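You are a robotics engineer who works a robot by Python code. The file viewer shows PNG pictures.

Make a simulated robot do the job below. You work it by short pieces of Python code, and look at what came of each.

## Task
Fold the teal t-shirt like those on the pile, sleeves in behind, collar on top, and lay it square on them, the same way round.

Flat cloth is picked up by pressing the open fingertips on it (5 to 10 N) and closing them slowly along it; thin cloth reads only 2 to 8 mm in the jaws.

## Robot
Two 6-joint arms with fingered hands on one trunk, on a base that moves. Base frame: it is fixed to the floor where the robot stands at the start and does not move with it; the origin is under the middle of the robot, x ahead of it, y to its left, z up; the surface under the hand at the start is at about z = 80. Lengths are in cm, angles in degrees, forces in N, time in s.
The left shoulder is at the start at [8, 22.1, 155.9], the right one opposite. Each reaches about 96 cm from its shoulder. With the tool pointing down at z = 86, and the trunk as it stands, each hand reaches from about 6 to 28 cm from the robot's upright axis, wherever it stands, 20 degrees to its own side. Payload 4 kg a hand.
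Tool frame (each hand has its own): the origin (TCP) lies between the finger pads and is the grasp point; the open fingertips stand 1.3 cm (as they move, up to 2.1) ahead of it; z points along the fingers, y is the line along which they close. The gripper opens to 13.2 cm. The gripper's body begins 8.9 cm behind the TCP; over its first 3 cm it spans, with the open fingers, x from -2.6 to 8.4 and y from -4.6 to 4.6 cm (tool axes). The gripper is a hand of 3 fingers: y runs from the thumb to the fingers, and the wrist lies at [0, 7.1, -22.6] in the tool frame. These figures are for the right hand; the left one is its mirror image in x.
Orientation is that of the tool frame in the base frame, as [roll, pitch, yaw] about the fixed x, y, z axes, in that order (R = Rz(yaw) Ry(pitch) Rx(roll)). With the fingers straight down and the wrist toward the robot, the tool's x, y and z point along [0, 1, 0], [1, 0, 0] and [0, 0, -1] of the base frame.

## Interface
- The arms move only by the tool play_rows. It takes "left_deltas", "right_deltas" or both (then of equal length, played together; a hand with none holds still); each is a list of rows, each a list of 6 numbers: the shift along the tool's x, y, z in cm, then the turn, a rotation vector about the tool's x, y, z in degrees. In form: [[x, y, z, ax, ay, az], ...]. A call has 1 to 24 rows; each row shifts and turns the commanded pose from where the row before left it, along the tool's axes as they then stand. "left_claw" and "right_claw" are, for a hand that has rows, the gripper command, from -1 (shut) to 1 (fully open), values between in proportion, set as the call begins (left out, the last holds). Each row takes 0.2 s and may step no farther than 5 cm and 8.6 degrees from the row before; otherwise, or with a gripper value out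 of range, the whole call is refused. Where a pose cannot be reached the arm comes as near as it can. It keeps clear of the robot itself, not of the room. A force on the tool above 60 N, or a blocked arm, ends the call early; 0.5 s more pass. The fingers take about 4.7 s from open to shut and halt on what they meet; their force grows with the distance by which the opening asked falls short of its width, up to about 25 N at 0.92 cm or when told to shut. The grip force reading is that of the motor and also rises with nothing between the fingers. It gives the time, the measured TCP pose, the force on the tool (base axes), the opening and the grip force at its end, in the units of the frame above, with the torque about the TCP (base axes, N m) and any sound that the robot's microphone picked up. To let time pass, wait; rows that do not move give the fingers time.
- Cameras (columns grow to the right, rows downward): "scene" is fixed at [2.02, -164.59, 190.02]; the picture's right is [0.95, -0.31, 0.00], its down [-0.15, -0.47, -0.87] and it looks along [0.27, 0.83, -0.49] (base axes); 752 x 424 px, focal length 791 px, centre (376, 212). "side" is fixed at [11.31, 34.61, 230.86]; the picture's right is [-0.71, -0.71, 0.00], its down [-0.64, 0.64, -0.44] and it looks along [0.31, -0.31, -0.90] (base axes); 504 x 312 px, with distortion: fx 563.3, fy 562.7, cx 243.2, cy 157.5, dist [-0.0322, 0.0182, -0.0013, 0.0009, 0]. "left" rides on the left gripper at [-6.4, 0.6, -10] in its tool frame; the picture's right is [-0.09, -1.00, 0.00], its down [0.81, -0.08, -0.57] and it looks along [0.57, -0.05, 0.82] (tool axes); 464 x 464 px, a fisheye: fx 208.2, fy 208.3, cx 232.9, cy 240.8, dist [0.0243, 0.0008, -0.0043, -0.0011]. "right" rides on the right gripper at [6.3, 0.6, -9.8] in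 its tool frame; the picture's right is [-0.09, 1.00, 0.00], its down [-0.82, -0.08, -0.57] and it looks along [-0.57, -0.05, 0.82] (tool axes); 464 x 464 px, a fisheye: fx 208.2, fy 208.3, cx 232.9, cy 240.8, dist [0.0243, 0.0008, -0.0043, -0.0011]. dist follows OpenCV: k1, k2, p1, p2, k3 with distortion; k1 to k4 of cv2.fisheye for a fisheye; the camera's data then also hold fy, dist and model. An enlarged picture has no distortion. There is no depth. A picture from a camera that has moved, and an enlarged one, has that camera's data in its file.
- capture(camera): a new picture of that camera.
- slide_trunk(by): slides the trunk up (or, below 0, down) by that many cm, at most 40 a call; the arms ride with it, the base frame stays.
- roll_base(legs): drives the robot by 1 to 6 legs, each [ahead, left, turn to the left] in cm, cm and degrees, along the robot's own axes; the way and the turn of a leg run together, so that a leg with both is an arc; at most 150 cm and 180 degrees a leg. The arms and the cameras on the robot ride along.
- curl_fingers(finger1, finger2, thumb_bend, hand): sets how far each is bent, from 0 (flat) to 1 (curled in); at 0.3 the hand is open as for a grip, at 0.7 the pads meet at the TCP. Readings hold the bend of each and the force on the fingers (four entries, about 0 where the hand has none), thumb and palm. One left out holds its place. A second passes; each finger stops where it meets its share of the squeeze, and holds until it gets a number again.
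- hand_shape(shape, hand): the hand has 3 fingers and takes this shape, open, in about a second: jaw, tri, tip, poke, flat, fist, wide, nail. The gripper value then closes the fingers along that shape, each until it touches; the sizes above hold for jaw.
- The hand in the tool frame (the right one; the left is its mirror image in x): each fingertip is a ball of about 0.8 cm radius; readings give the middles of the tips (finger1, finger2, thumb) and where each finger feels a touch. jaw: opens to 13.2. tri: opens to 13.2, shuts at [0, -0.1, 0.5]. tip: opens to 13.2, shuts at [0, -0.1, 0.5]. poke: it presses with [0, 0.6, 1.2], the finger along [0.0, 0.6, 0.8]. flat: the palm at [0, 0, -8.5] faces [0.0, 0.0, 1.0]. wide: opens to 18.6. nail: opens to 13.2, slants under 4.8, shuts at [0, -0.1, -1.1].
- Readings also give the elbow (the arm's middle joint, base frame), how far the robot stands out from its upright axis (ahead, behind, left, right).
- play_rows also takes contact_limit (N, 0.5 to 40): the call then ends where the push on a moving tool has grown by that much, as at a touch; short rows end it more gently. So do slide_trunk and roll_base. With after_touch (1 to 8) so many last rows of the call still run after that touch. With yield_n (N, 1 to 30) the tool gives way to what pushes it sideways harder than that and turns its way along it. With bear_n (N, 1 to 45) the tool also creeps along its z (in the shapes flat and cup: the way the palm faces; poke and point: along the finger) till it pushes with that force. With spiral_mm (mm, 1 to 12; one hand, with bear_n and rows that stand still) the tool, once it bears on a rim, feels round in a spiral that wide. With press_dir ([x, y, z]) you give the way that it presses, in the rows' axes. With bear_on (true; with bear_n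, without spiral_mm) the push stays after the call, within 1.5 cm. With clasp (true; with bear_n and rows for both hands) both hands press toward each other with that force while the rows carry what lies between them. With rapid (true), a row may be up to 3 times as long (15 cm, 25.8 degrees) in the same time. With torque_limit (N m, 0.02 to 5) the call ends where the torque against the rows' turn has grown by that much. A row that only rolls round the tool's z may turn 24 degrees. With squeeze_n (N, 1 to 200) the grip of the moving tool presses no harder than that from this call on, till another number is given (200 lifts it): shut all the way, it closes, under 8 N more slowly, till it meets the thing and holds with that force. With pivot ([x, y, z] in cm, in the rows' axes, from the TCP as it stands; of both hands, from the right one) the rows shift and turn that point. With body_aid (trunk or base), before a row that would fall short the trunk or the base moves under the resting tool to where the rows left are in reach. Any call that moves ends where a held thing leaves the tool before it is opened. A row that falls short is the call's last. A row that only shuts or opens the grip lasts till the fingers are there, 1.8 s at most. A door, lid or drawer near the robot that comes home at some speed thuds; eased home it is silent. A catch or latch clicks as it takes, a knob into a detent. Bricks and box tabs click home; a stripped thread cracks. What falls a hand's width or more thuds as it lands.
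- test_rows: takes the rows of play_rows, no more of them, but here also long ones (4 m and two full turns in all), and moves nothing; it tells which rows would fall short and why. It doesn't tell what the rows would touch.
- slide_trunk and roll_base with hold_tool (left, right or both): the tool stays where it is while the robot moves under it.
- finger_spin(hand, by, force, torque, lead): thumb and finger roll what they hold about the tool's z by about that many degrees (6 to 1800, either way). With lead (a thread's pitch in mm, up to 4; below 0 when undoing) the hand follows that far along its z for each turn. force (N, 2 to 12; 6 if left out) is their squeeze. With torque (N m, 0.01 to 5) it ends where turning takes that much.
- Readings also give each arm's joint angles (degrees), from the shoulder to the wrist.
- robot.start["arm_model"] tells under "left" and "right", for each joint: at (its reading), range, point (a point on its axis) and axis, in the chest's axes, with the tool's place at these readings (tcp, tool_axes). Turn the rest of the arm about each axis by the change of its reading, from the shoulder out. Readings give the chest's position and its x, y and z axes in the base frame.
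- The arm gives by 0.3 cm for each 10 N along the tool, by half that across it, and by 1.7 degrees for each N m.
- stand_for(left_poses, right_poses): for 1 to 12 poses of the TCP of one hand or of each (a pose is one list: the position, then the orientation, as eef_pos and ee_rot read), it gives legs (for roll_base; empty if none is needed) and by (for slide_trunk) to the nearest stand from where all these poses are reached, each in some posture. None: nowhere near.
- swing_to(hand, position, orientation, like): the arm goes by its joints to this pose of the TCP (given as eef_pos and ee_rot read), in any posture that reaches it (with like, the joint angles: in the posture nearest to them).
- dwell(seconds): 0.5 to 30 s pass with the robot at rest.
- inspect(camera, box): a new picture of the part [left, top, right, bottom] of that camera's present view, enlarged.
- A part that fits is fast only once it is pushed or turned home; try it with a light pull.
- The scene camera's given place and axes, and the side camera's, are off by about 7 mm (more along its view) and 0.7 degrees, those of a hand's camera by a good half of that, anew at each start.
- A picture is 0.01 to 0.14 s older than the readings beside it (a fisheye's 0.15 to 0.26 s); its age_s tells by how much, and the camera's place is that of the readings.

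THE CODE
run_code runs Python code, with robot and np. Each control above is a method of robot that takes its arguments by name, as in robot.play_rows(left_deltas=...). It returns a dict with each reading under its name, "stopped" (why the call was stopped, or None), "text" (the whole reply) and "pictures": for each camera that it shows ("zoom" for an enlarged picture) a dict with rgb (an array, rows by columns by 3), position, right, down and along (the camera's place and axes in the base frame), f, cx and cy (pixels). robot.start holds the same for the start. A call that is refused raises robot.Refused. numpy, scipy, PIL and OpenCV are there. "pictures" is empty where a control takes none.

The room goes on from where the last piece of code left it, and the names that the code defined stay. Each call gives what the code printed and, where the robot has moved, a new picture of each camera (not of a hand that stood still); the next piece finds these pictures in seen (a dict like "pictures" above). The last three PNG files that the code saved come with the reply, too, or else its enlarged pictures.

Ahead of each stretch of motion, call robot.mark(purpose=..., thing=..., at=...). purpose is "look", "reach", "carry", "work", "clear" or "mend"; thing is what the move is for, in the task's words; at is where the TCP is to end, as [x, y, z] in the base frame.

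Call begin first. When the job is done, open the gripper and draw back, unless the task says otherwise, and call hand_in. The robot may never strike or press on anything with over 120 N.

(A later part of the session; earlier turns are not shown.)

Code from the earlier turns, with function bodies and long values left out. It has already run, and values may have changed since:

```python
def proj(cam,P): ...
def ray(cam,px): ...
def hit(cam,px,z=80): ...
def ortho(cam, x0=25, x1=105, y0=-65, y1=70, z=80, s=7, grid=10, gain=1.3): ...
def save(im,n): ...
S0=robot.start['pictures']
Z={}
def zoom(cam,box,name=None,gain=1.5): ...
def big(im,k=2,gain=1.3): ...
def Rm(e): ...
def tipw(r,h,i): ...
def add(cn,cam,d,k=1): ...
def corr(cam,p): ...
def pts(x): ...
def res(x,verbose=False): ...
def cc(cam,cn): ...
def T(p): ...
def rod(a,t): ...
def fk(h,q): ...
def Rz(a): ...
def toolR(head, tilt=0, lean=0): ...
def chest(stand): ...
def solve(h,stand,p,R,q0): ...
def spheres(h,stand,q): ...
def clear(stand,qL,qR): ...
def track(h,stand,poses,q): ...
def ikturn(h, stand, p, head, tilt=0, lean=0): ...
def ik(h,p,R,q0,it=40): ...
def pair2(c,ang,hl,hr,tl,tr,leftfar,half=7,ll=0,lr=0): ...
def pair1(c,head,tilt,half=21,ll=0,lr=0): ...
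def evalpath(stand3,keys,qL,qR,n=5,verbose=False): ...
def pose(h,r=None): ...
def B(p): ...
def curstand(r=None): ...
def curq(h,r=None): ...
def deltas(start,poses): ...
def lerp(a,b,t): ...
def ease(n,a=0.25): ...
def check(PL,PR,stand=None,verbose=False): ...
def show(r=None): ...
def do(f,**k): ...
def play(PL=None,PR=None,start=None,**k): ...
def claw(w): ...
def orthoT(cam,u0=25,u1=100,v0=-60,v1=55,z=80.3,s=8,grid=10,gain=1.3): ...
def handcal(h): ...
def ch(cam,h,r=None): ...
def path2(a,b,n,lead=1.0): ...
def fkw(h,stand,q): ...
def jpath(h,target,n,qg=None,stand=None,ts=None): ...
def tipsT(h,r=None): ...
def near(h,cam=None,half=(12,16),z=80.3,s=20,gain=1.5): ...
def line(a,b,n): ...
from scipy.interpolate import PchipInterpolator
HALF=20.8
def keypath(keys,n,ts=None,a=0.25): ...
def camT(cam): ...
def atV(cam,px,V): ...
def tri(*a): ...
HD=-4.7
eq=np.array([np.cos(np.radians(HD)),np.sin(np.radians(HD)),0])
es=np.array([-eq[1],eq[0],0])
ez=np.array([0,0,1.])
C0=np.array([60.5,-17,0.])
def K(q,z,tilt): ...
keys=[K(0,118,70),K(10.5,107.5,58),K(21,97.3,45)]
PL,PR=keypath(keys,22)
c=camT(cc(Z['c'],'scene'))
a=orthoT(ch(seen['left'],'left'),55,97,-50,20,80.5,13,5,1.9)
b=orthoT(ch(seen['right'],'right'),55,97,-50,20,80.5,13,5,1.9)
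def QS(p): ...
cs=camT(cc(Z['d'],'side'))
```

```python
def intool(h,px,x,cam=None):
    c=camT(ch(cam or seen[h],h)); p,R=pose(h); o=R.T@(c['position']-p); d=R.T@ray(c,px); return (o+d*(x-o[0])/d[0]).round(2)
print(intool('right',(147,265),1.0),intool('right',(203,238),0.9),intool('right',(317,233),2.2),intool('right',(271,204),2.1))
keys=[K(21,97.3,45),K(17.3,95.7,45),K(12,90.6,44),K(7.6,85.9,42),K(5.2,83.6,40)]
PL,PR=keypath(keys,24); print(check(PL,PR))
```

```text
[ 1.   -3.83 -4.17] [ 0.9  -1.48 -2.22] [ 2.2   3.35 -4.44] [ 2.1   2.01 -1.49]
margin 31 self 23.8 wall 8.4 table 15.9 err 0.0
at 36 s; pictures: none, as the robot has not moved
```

```python
keys=[K(21,97.3,45),K(17.3,95.7,45),K(12,90.5,45),K(7.9,85.8,45),K(5.6,83.3,45)]
PL,PR=keypath(keys,24)
robot.mark(purpose='work',thing='teal t-shirt, fold the body over the sleeves',at=B(PL[-1][0]))
r=play(PL,PR); show()
def caps(): return {k:robot.capture(camera=k)['pictures'][k] for k in('scene','side','left','right')}
P=caps()
Z['c']=zoom('scene',[390,185,570,310],'zc.png',1.9)
Z['d']=zoom('side',[70,50,290,240])
save(orthoT(cc(Z['d'],'side'),55,97,-50,20,81.2,13,5,1.7),'za.png')
save(orthoT(cc(Z['c'],'scene'),55,97,-50,20,81.2,13,5,1.7),'zb.png')
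```

```text
t 41.6 stopped None stand [ 12.8 -10.7 -12.1 157.8]
left [67.74  3.25 83.35] z [ 0.7  -0.06 -0.71] yhead -4.3 F [-0.9  0.8  0.4] w 0.0 gf 25.4 q [  3.  -4.  73.  -0. -64.   5.] 
   tips [[-1.27, 0.73, 0.44], [1.09, 0.52, 0.52], [0.09, -0.94, 0.26]] [0.0, 0.0, 0.0, 0.1, 0.0, 0.0]
right [ 64.33 -38.21  83.34] z [ 0.71 -0.06 -0.71] yhead -4.6 F [0.  1.9 1.5] w 0.0 gf 25.3 q [ -7.   5.  63.   0. -63.  -0.] 
   tips [[1.22, 0.55, 0.51], [-1.13, 0.69, 0.48], [0.04, -0.7, 0.35]] [0.0, 0.1, 0.0, 0.0, 0.0, 0.1]
at 42 s; pictures: scene, right, left, side, zc.png, za.png, zb.png
```

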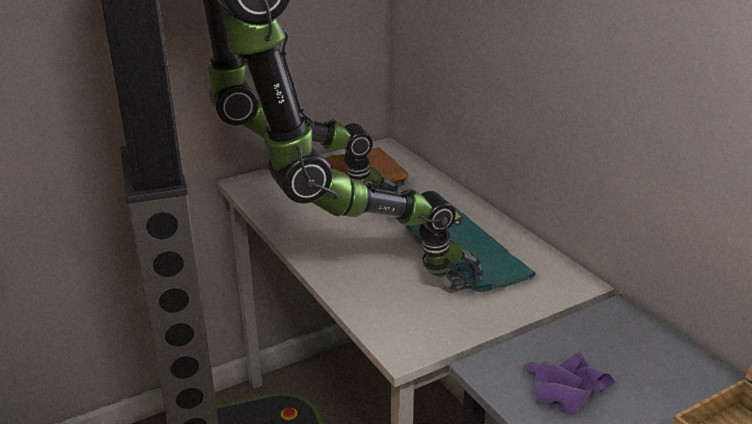

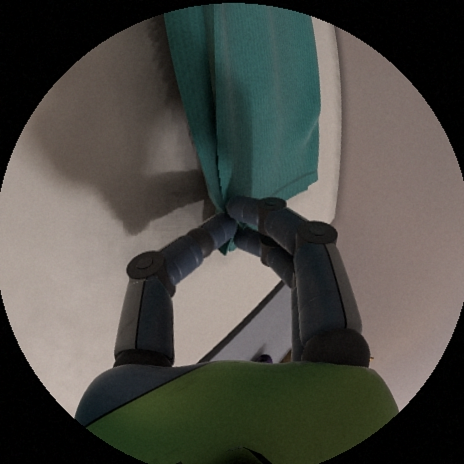

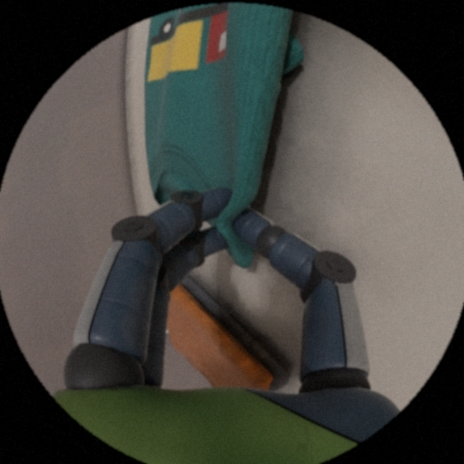

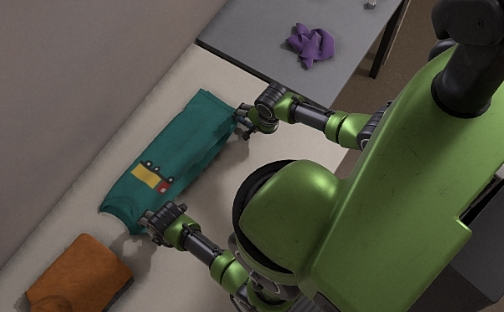

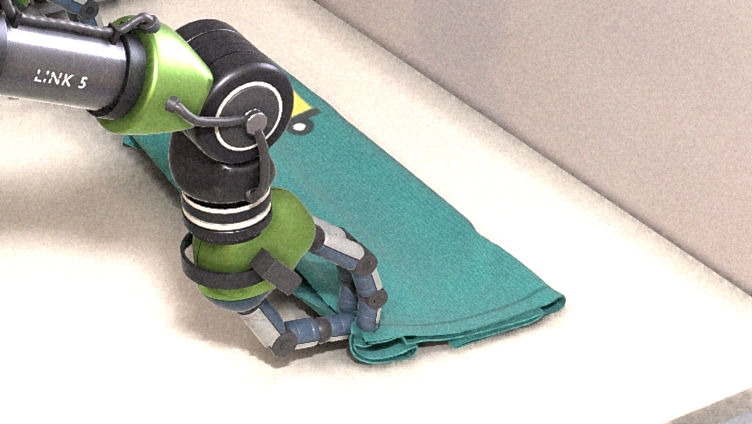

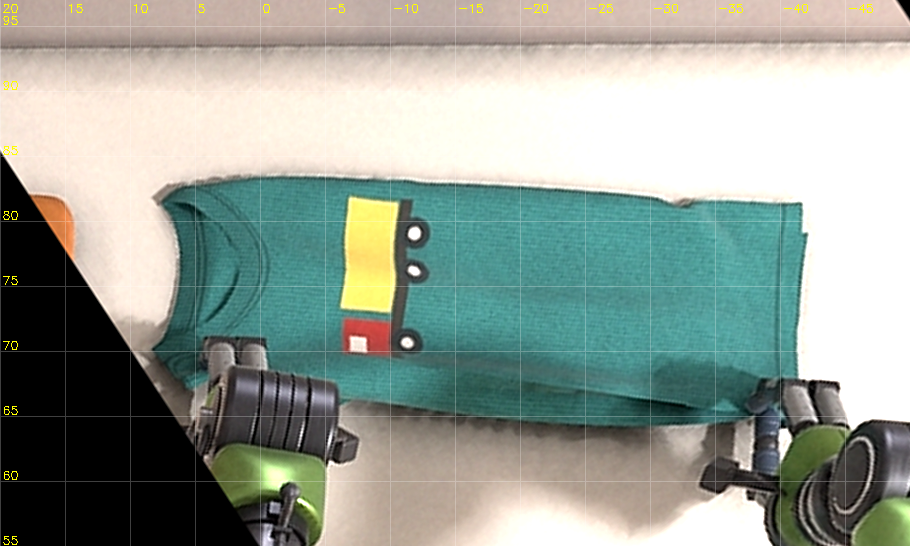

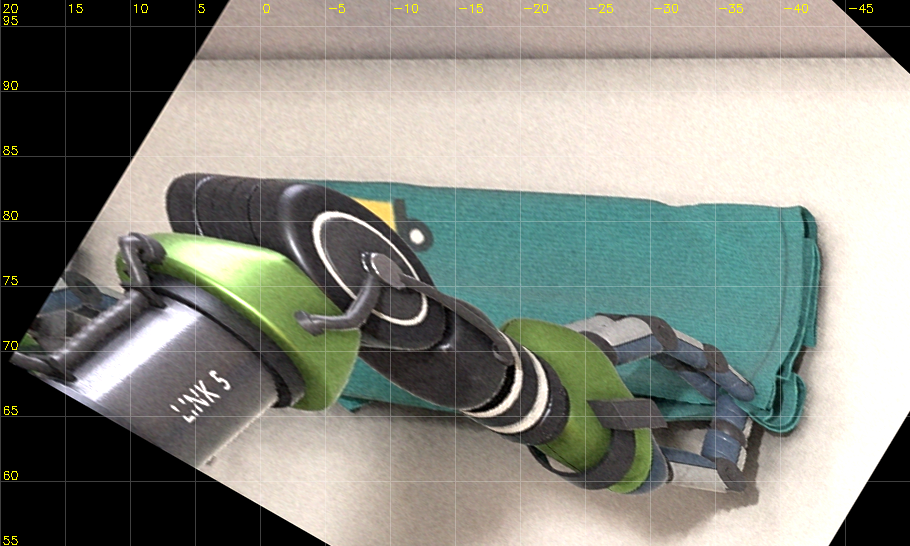

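```python
a=pose('left'); b=pose('right')
r=play(line(a,(a[0]-3.3*eq,a[1]),7),line(b,(b[0]-2.4*eq,b[1]),7)); show()
Z['c']=zoom('scene',[390,185,570,310],'zc.png',1.9)
Z['d']=zoom('side',[70,50,290,240])
save(orthoT(cc(Z['d'],'side'),55,97,-50,20,81.2,13,5,1.7),'za.png')
```

```text
t 43.5 stopped None stand [ 12.8 -10.7 -12.1 157.8]
left [64.42  3.54 83.34] z [ 0.7  -0.06 -0.71] yhead -4.3 F [-0.6  0.6 -0.4] w 0.0 gf 25.0 q [  2.  -9.  78.  -0. -64.   5.] 
   tips [[-1.27, 0.73, 0.44], [1.09, 0.52, 0.52], [0.09, -0.94, 0.26]] [0.1, 0.0, 0.0, 0.0, 0.0, 0.0]
right [ 61.91 -37.99  83.34] z [ 0.71 -0.06 -0.71] yhead -4.6 F [0.1 2.2 1.4] w 0.0 gf 24.8 q [ -7.   1.  67.   0. -63.  -0.] 
   tips [[1.22, 0.55, 0.51], [-1.13, 0.69, 0.48], [0.04, -0.7, 0.35]] [0.0, 0.0, 0.0, 0.1, 0.0, 0.0]
at 44 s; pictures: scene, right, left, side, zc.png, za.png
```

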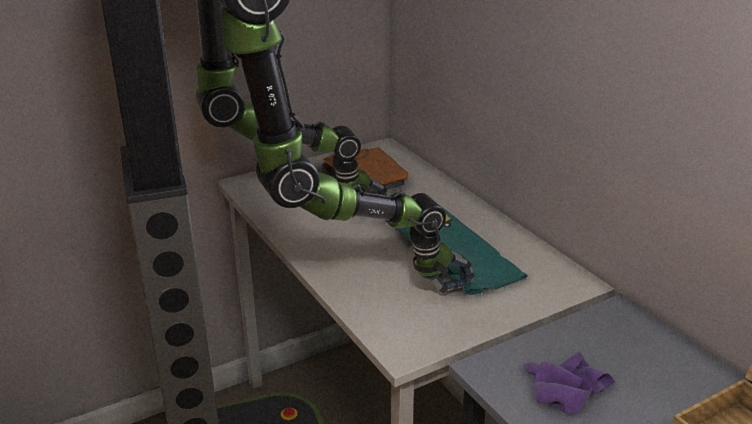

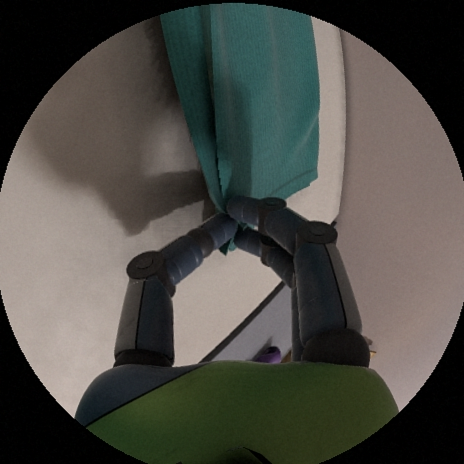

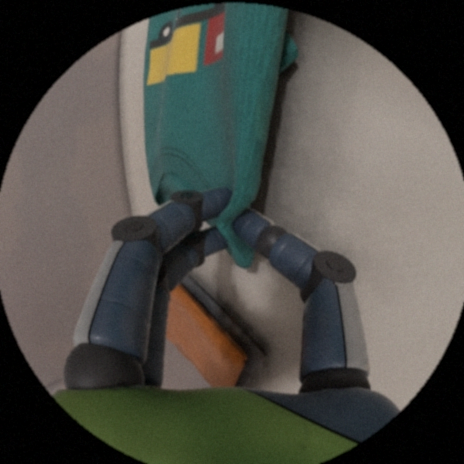

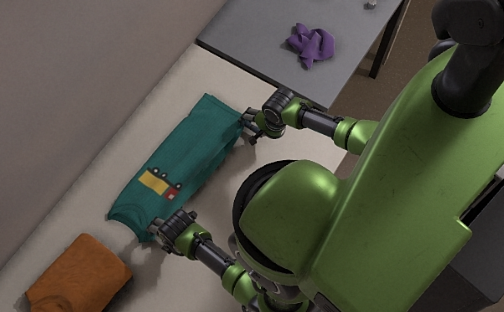

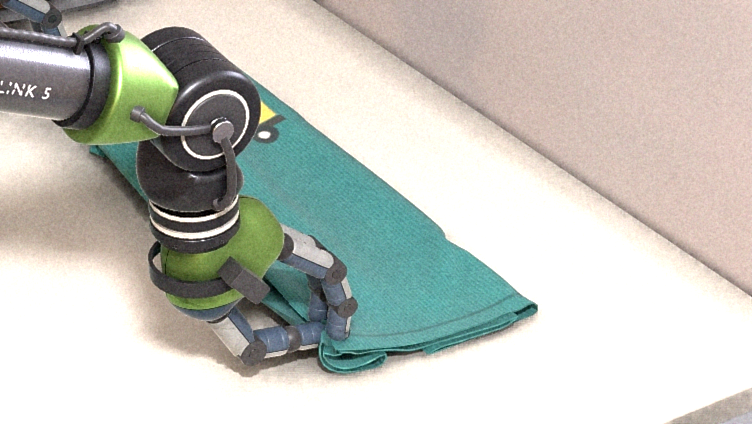

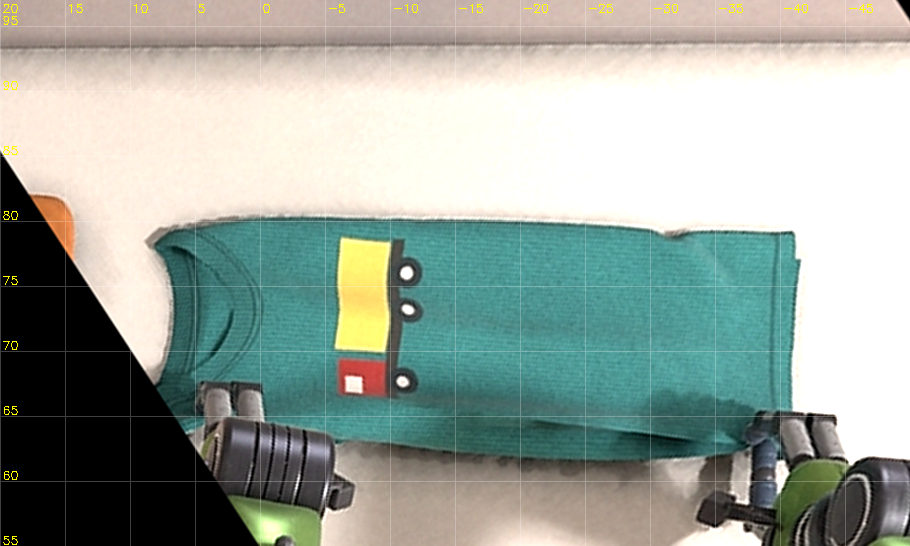

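```python
def LR(keysL,keysR,n,a=0.25):
    # keys: (q,z,tilt) per hand, at fixed places along the shirt
    KL=np.array(keysL,float); KR=np.array(keysR,float)
    s=np.r_[0,np.cumsum(np.linalg.norm(np.diff(KL[:,:2],axis=0),axis=1))]; s/=s[-1]; ts=ease(n,a)
    f=lambda Kk,sg:[(C0+v[0]*eq+sg*HALF*es+v[1]*ez,toolR(HD,v[2])) for v in PchipInterpolator(s,Kk)(ts)]
    return f(KL,1),f(KR,-1)
print(QS(pose('left')[0]),QS(pose('right')[0]))
PL,PR=LR([(2.2,83.3,45),(6.6,89,45),(10.6,95,45),(13.2,98.6,45)],[(3.1,83.3,45),(7.6,89,45),(11.8,94.8,45),(14.4,98.2,45)],16)
print(check(PL,PR))
robot.mark(purpose='mend',thing='teal t-shirt, lay the far fold wider',at=B(PL[-1][0]))
r=play(PL,PR); show()
Z['c']=zoom('scene',[380,150,580,320],'zc.png',1.9)
Z['d']=zoom('side',[70,50,290,240])
save(orthoT(cc(Z['d'],'side'),55,97,-50,20,80.5,13,5,1.7),'za.png')
```

```text
[ 2.2 20.8 83.3] [  3.1 -20.8  83.3]
margin 25 self 23.8 wall 15.9 table 15.1 err 0.0
t 47.3 stopped None stand [ 12.8 -10.7 -12.1 157.8]
left [75.42  2.63 98.64] z [ 0.7  -0.06 -0.71] yhead -4.8 F [-1.2  0.6 -0.7] w 0.0 gf 24.6 q [  4.   2.  93.  -0. -90.   3.] 
   tips [[-1.27, 0.73, 0.44], [1.09, 0.52, 0.52], [0.09, -0.94, 0.26]] [0.0, 0.1, 0.0, 0.0, 0.0, 0.1]
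right [ 73.22 -38.96  98.09] z [ 0.7  -0.05 -0.71] yhead -4.9 F [-0.7  2.   0.5] w 0.0 gf 24.8 q [ -7.  13.  79.   0. -87.  -0.] 
   tips [[1.22, 0.55, 0.51], [-1.13, 0.69, 0.48], [0.04, -0.7, 0.35]] [0.0, 0.1, 0.0, 0.1, 0.0, 0.0]
at 48 s; pictures: scene, right, left, side, zc.png, za.png
```

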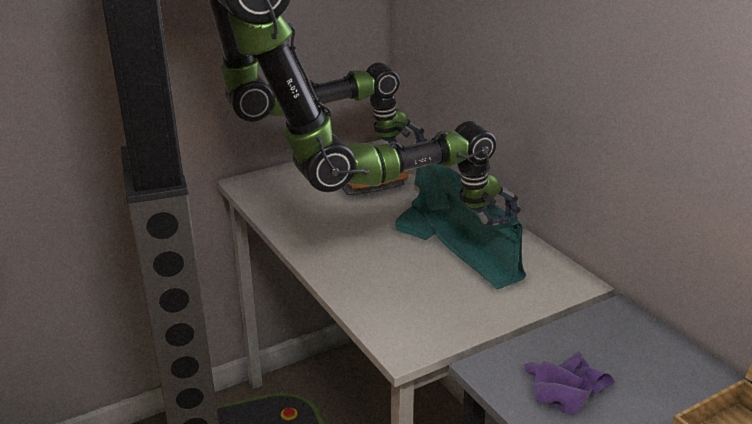

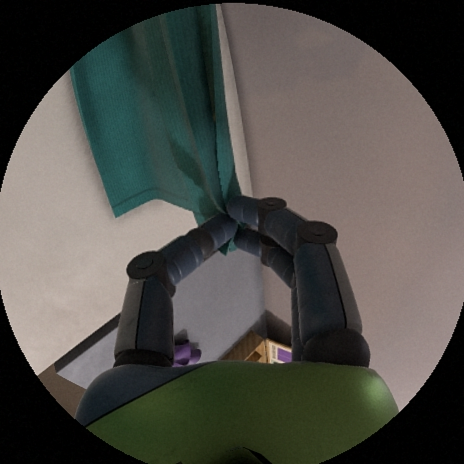

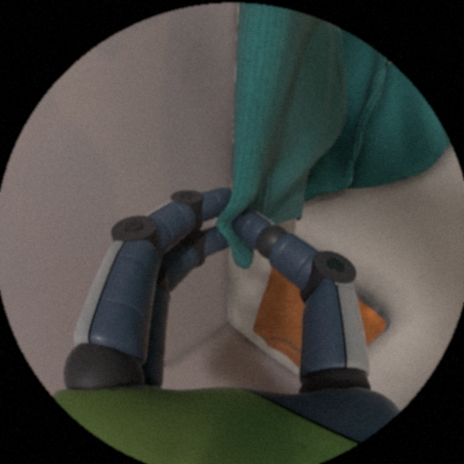

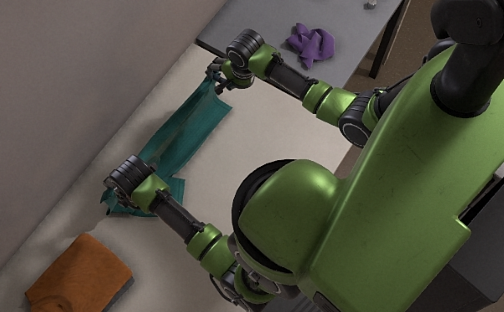

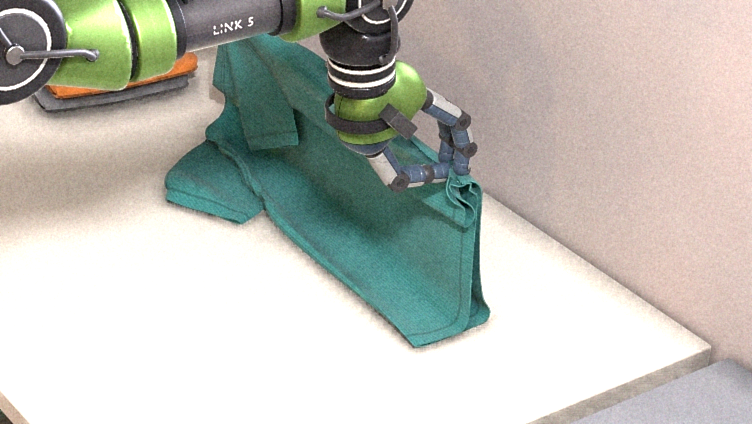

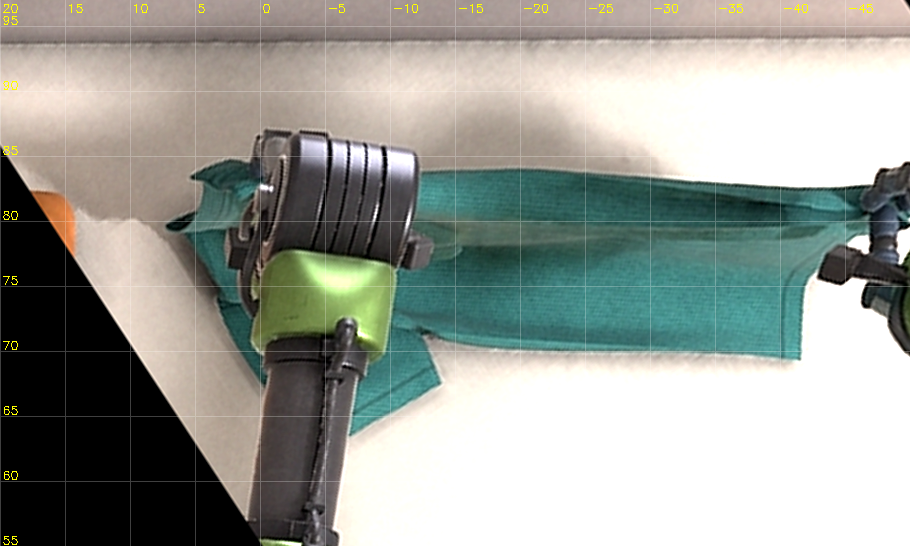

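```python
PL,PR=LR([(13.2,98.6,45),(10.4,96.8,45),(6.1,92.3,45),(2.2,87.6,45),(-1.2,83.2,45)],[(14.4,98.1,45),(11.9,96.1,45),(7.5,91.6,45),(3.6,87.1,45),(0.2,83.0,45)],24)
print(check(PL,PR))
robot.mark(purpose='work',thing='teal t-shirt, fold the body over the sleeves',at=B(PL[-1][0]))
r=play(PL,PR); show()
Z['c']=zoom('scene',[380,185,560,310],'zc.png',1.9)
Z['d']=zoom('side',[70,50,290,240])
save(orthoT(cc(Z['d'],'side'),50,92,-50,20,81.2,13,5,1.7),'za.png')
```

```text
margin 26 self 23.8 wall 16.1 table 14.5 err 0.0
t 53.1 stopped None stand [ 12.8 -10.7 -12.1 157.8]
left [61.    3.79 83.17] z [ 0.7  -0.06 -0.71] yhead -4.8 F [-0.8  0.9 -0.4] w 0.0 gf 25.4 q [  2. -14.  82.  -0. -63.   5.] 
   tips [[-1.27, 0.73, 0.44], [1.09, 0.52, 0.52], [0.09, -0.94, 0.26]] [0.0, 0.0, 0.0, 0.0, 0.1, 0.1]
right [ 59.09 -37.75  82.98] z [ 0.7  -0.06 -0.71] yhead -4.7 F [-0.1  2.   1.7] w 0.0 gf 24.8 q [ -7.  -3.  71.   0. -63.  -0.] 
   tips [[1.22, 0.55, 0.51], [-1.13, 0.69, 0.48], [0.04, -0.7, 0.35]] [0.0, 0.0, 0.1, 0.0, 0.1, 0.0]
at 53 s; pictures: scene, right, left, side, zc.png, za.png
```

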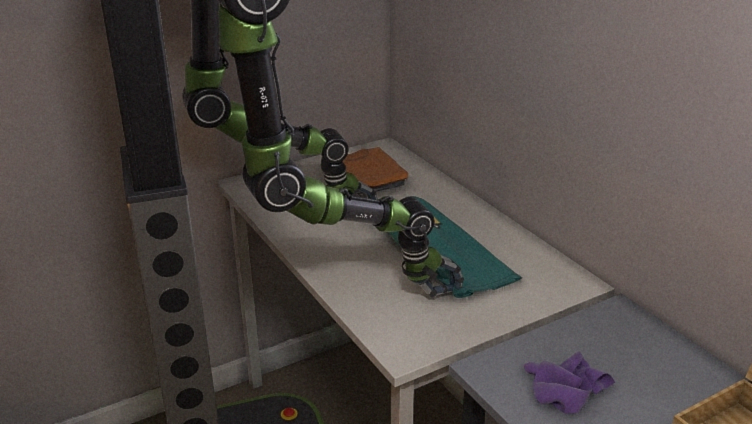

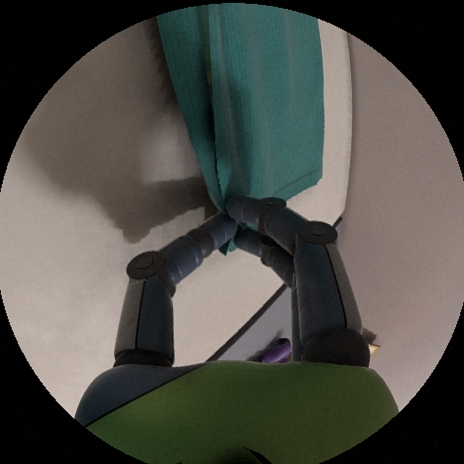

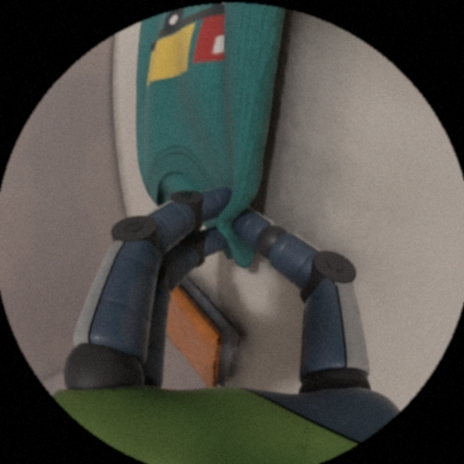

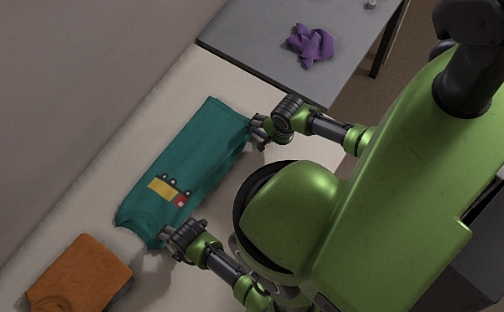

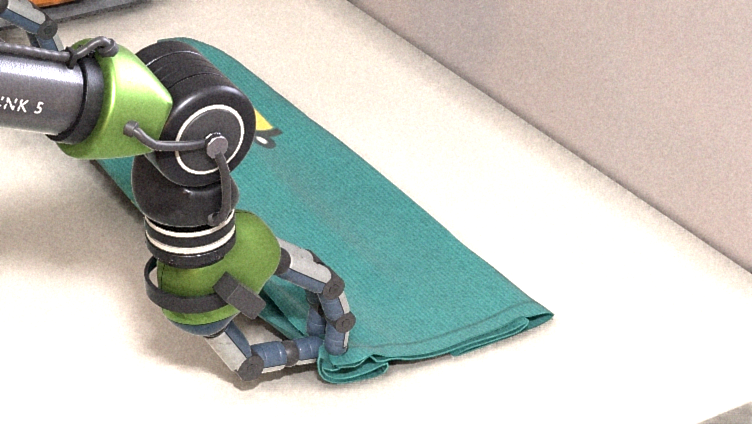

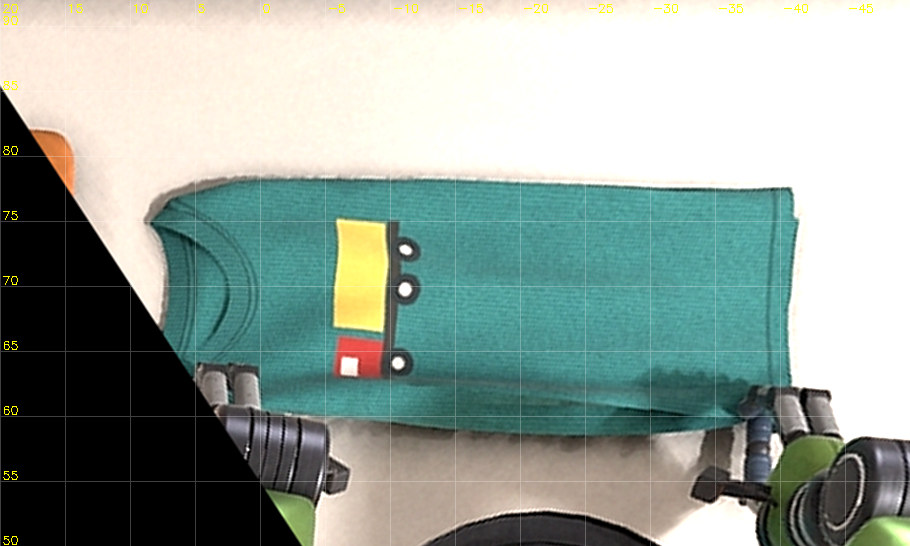

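```python
robot.mark(purpose='clear',thing='teal t-shirt',at=B(pose('left')[0]+np.array([-3.5,0.3,6])))
rows=[[0,0.1,0,0,0,0],[0,0.25,0,0,0,0],[0,0.3,0,0,0,0],[0,0.3,0,0,0,0],[0,0.25,-0.2,0,0,0],[0,0.1,-0.6,0,0,0],[0,0,-1.0,0,0,0],[0,0,-1.4,0,0,0],[0,0.2,-1.5,0,0,0],[0,0.3,-1.3,0,0,0],[0,0.3,-0.8,0,0,0]]
r=do(robot.play_rows,left_deltas=rows,right_deltas=rows,left_claw=claw(2.8),right_claw=claw(2.8)); show()
Z['c']=zoom('scene',[380,185,560,310],'zc.png',1.9)
Z['d']=zoom('side',[70,70,290,270])
save(orthoT(cc(Z['d'],'side'),50,92,-50,20,81.2,13,5,1.7),'za.png')
```

```text
t 56.0 stopped None stand [ 12.8 -10.7 -12.1 157.8]
left [57.61  4.07 89.47] z [ 0.7  -0.06 -0.71] yhead -4.8 F [-1.   2.  -0.9] w 2.91 gf 0.0 q [  1. -22. 100.  -0. -72.   6.] 
   tips [[-1.21, 2.32, 0.55], [1.17, 2.15, 0.58], [0.06, -2.3, 0.4]] [0.1, 0.1, 0.0, 0.0, 0.0, 0.1]
right [ 55.73 -37.48  89.28] z [ 0.71 -0.06 -0.7 ] yhead -4.9 F [-0.2  1.   0.9] w 2.8 gf 0.1 q [ -7. -12.  91.   0. -74.  -1.] 
   tips [[1.22, 2.22, 0.52], [-1.25, 2.18, 0.46], [-0.05, -2.28, 0.39]] [0.0, 0.0, 0.0, 0.0, 0.0, 0.1]
at 56 s; pictures: scene, right, left, side, zc.png, za.png
```

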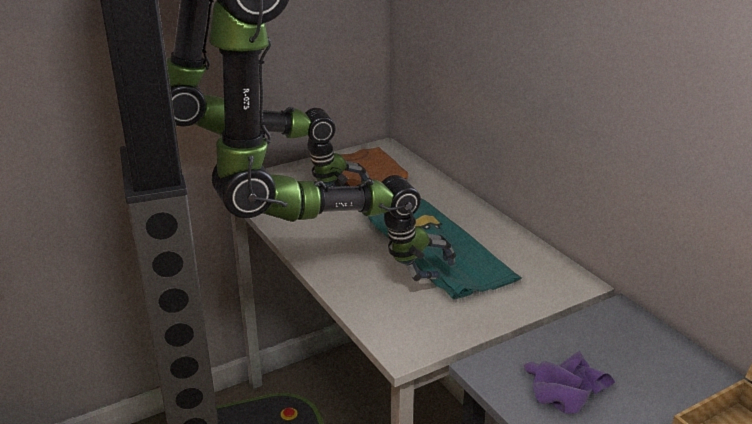

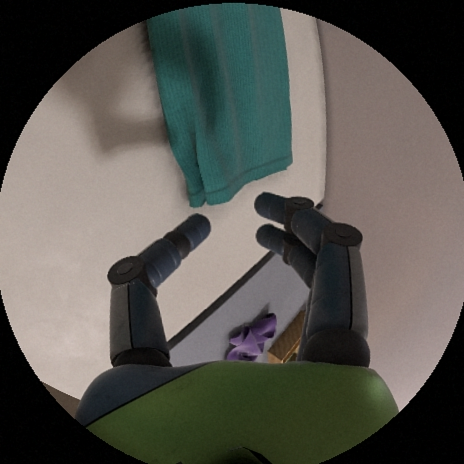

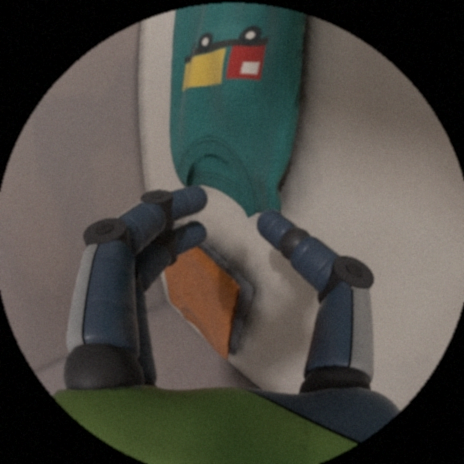

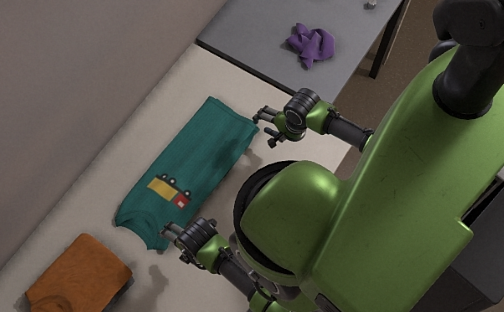

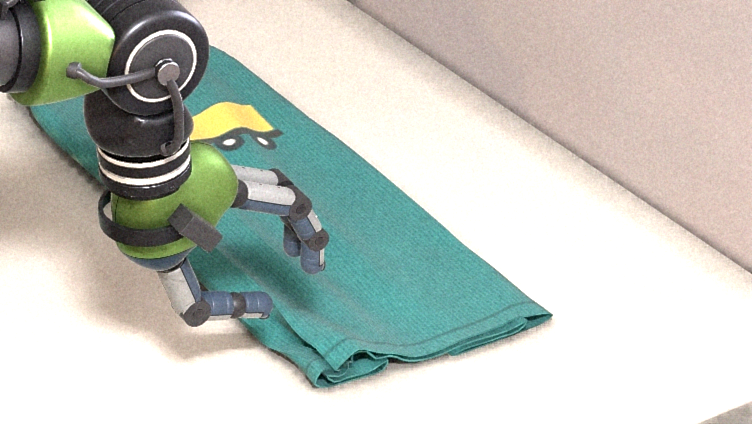

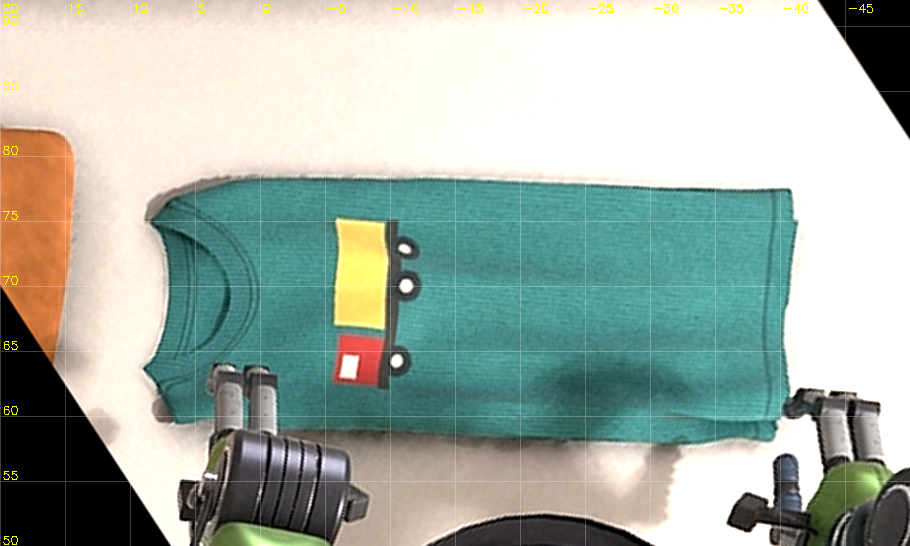

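```python
Z['p1']=zoom('scene',[310,135,420,200]); Z['p2']=zoom('side',[10,220,150,312])
save(orthoT(cc(Z['p1'],'scene'),56,90,8,46,83.1,20,5,1.8),'za.png')
save(orthoT(cc(Z['pile0s'],'side'),56,90,8,46,83.1,20,5,1.8),'zb.png')
save(orthoT(ch(S0['left'],'left',robot.start),56,90,8,46,83.1,20,5,1.8),'zc.png')
cs=camT(cc(Z['pile0'],'scene')); cd=camT(cc(Z['pile0s'],'side'))
print('FC',tri((cs,(468,80)),(cd,(65,248))))
print('far peak',tri((cs,(362,90)),(cd,(84,308))))
print('NF',tri((cs,(289,347)),(cd,(430,183))))
for n,px in dict(NC=(101,161),npeak=(160,130),dip=(262,124),gNC=(92,195),gNF=(262,388),gFF=(636,320)).items(): print(n,[hit(cs,px,z).round(1) for z in (81,82,83,84)])
```

```text
FC (array([82.56, 36.21, 83.45]), [0.01, 0.01])
far peak (array([78.26, 38.86, 82.97]), [0.13, 0.13])
NF (array([62.07, 16.74, 83.27]), [0.08, 0.08])
NC [array([65.4, 42.1, 81. ]), array([64.5, 40.2, 82. ]), array([63.6, 38.4, 83. ]), array([62.7, 36.5, 84. ])]
npeak [array([69.4, 43.7, 81. ]), array([68.5, 41.8, 82. ]), array([67.6, 39.9, 83. ]), array([66.7, 38. , 84. ])]
dip [array([74. , 41.7, 81. ]), array([73.1, 39.8, 82. ]), array([72.1, 37.9, 83. ]), array([71.1, 36.1, 84. ])]
gNC [array([63.4, 39. , 81. ]), array([62.5, 37.2, 82. ]), array([61.6, 35.3, 83. ]), array([60.7, 33.5, 84. ])]
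gNF [array([61.1, 17.7, 81. ]), array([60.2, 16.1, 82. ]), array([59.4, 14.4, 83. ]), array([58.5, 12.8, 84. ])]
gFF [array([78.7, 14.6, 81. ]), array([77.7, 13. , 82. ]), array([76.7, 11.3, 83. ]), array([75.6,  9.7, 84. ])]
at 56 s; pictures: za.png, zb.png, zc.png
```

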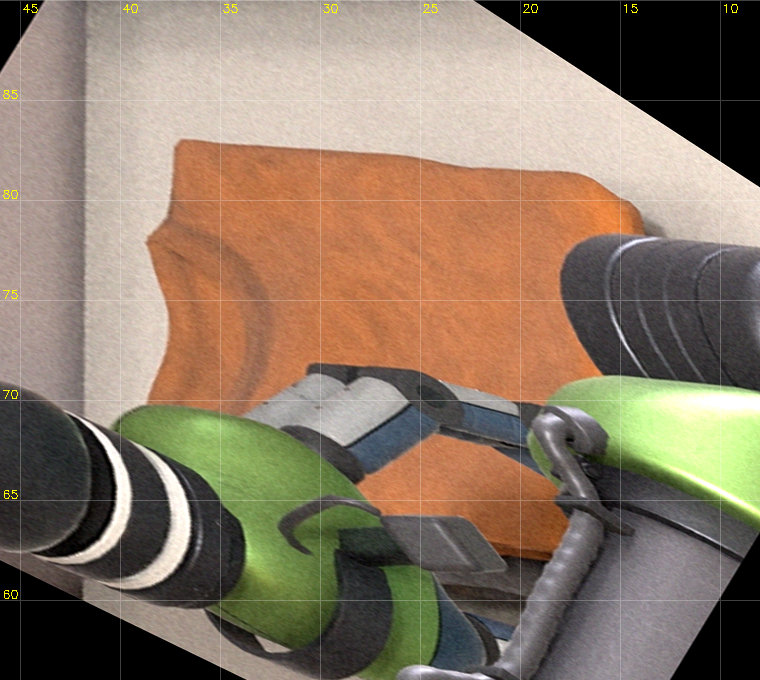

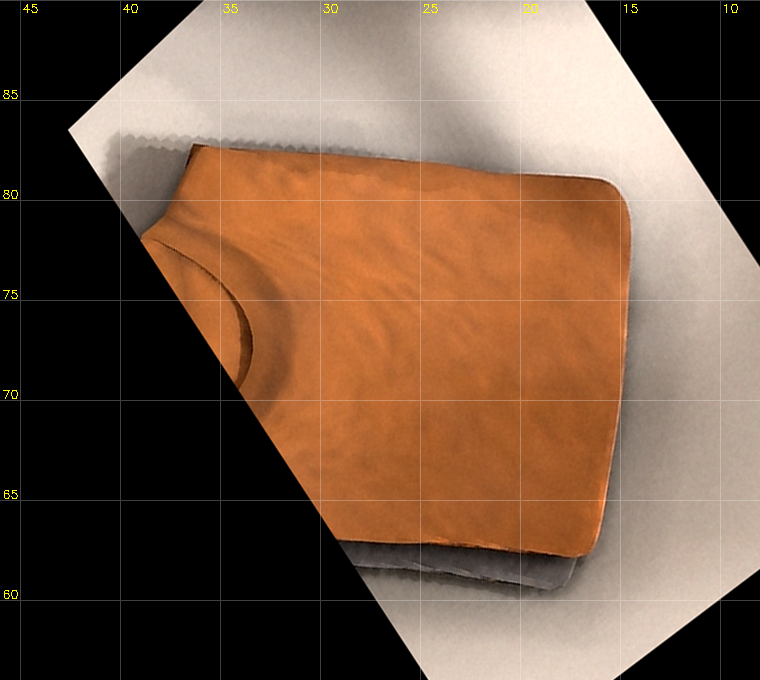

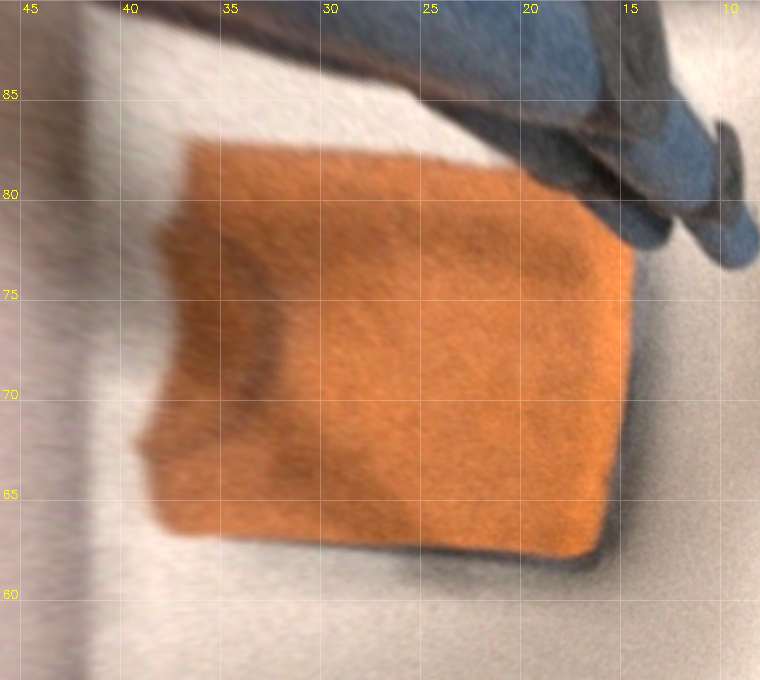

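```python
H2=7.2
def pair2(c,ang,tilt,half=None,ll=0,lr=0,tr=None):
    # ang: heading of the cross line; left hand near, right hand far; tilt>0: fingers point to the collar side
    half=H2 if half is None else half
    d=np.array([np.cos(np.radians(ang)),np.sin(np.radians(ang)),0]); c=np.asarray(c,float)
    return (c-half*d,toolR(ang+90,tilt,ll)),(c+half*d,toolR(ang-90,-(tilt if tr is None else tr),lr))
cur=curstand()
for zc in (157.8,150,143,136,130):
    stand=np.r_[cur[:3],zc]; L,R_=pair2((68.4,-17,82),-1.6,0)
    qL,eL,mL=ikturn('left',stand,L[0],88.4); qR,eR,mR=ikturn('right',stand,R_[0],-91.6)
    print(zc,qL.round(),qR.round(),round(eL,1),round(eR,1),round(min(mL.min(),mR.min())),np.round(clear(stand,qL,qR),1))
out=[]
lay=[((73,36.5,109),25),((72.3,27,97),38),((71.8,17.5,86.5),45)]
for U in (14,19,24):
 for V in (-10,-2,6,12):
  for H in (-12,0,12,24,36):
   for zc in (146,152,158):
    stand=np.r_[U,V,H,zc]; w=[]
    qL=np.array([0,10,90,30,-70,110.]); qR=np.array([-30,30,50,30,-70,110.])
    for c,t in lay:
        L,R_=pair2(c,-3.5,t)
        qL,eL,mL=solve('left',stand,*L,qL); qR,eR,mR=solve('right',stand,*R_,qR); cl=clear(stand,qL,qR)
        w.append([min(mL.min(),mR.min(),qL[2]-15,qR[2]-15)-30*max(eL,eR),*cl])
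    w=np.min(w,0); out.append((w.round(1).tolist(),U,V,H,zc))
for o in sorted([o for o in out if o[0][1]>0.3 and o[0][2]>2.5],key=lambda o:-o[0][0])[:25]: print(o)
```

```text
157.8 [-16.  11.  54.  45. -55.  93.] [-22.  57.  14.  59. -47.  56.] 0.0 36.5 12 [17.3  0.4 15.1]
150 [-16.   6.  76.  39. -67. 105.] [-21.  53.  14.  49. -57.  73.] 0.0 24.6 12 [ 8.7  5.5 15.1]
143 [-16.   4.  90.  36. -77. 113.] [-21.  45.  25.  43. -68.  85.] 0.0 0.0 23 [ 0.9  9.8 13.9]
136 [-16.   5. 101.  35. -86. 120.] [-21.  38.  50.  40. -82.  98.] 0.0 0.0 29 [0.9 9.8 9. ]
130 [-16.   7. 108.  35. -94. 126.] [-21.  38.  61.  39. -90. 104.] 0.0 0.0 21 [0.9 9.8 3.3]
([1.1, 0.4, 5.5, 7.9], 24, 6, 36, 158)
([0.7, 0.9, 5.5, 8.0], 24, -2, 36, 158)
([-0.6, 0.9, 5.5, 8.0], 24, 6, 24, 158)
([-2.6, 0.7, 5.5, 7.9], 19, 6, 36, 152)
([-2.8, 0.9, 5.5, 7.9], 19, -10, 36, 152)
([-3.4, 0.9, 5.5, 7.9], 19, -2, 36, 152)
([-4.1, 0.9, 5.5, 8.0], 14, -10, 36, 146)
([-4.7, 0.9, 5.5, 8.0], 14, 6, 36, 146)
([-5.3, 0.9, 5.5, 8.0], 14, -2, 36, 146)
([-6.3, 0.9, 5.5, 7.9], 19, 6, 24, 152)
([-6.8, 0.9, 5.5, 8.0], 24, 6, 36, 152)
([-7.8, 0.9, 5.5, 8.0], 19, -2, 24, 152)
([-8.1, 0.9, 5.5, 7.9], 24, -10, 36, 152)
([-8.2, 0.9, 5.5, 7.9], 24, -2, 36, 152)
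([-8.9, 0.5, 5.4, 8.0], 14, 12, 24, 146)
([-9.7, 0.9, 5.5, 7.9], 24, 6, 24, 152)
([-10.1, 0.7, 5.5, 7.9], 24, 12, 12, 152)
([-10.3, 0.9, 5.5, 8.0], 14, -10, 24, 146)
([-10.3, 0.9, 5.5, 8.0], 14, 6, 24, 146)
([-10.3, 0.9, 5.5, 8.0], 19, 6, 36, 146)
([-10.5, 0.9, 5.5, 8.0], 19, -10, 36, 146)
([-11.0, 0.9, 5.5, 8.0], 19, -2, 36, 146)
([-11.3, 0.9, 5.5, 7.9], 14, -2, 24, 146)
([-11.6, 0.9, 5.5, 7.9], 24, -2, 24, 152)
([-11.9, 0.9, 5.5, 7.9], 24, 12, 0, 152)
at 56 s; pictures: none, as the robot has not moved
```

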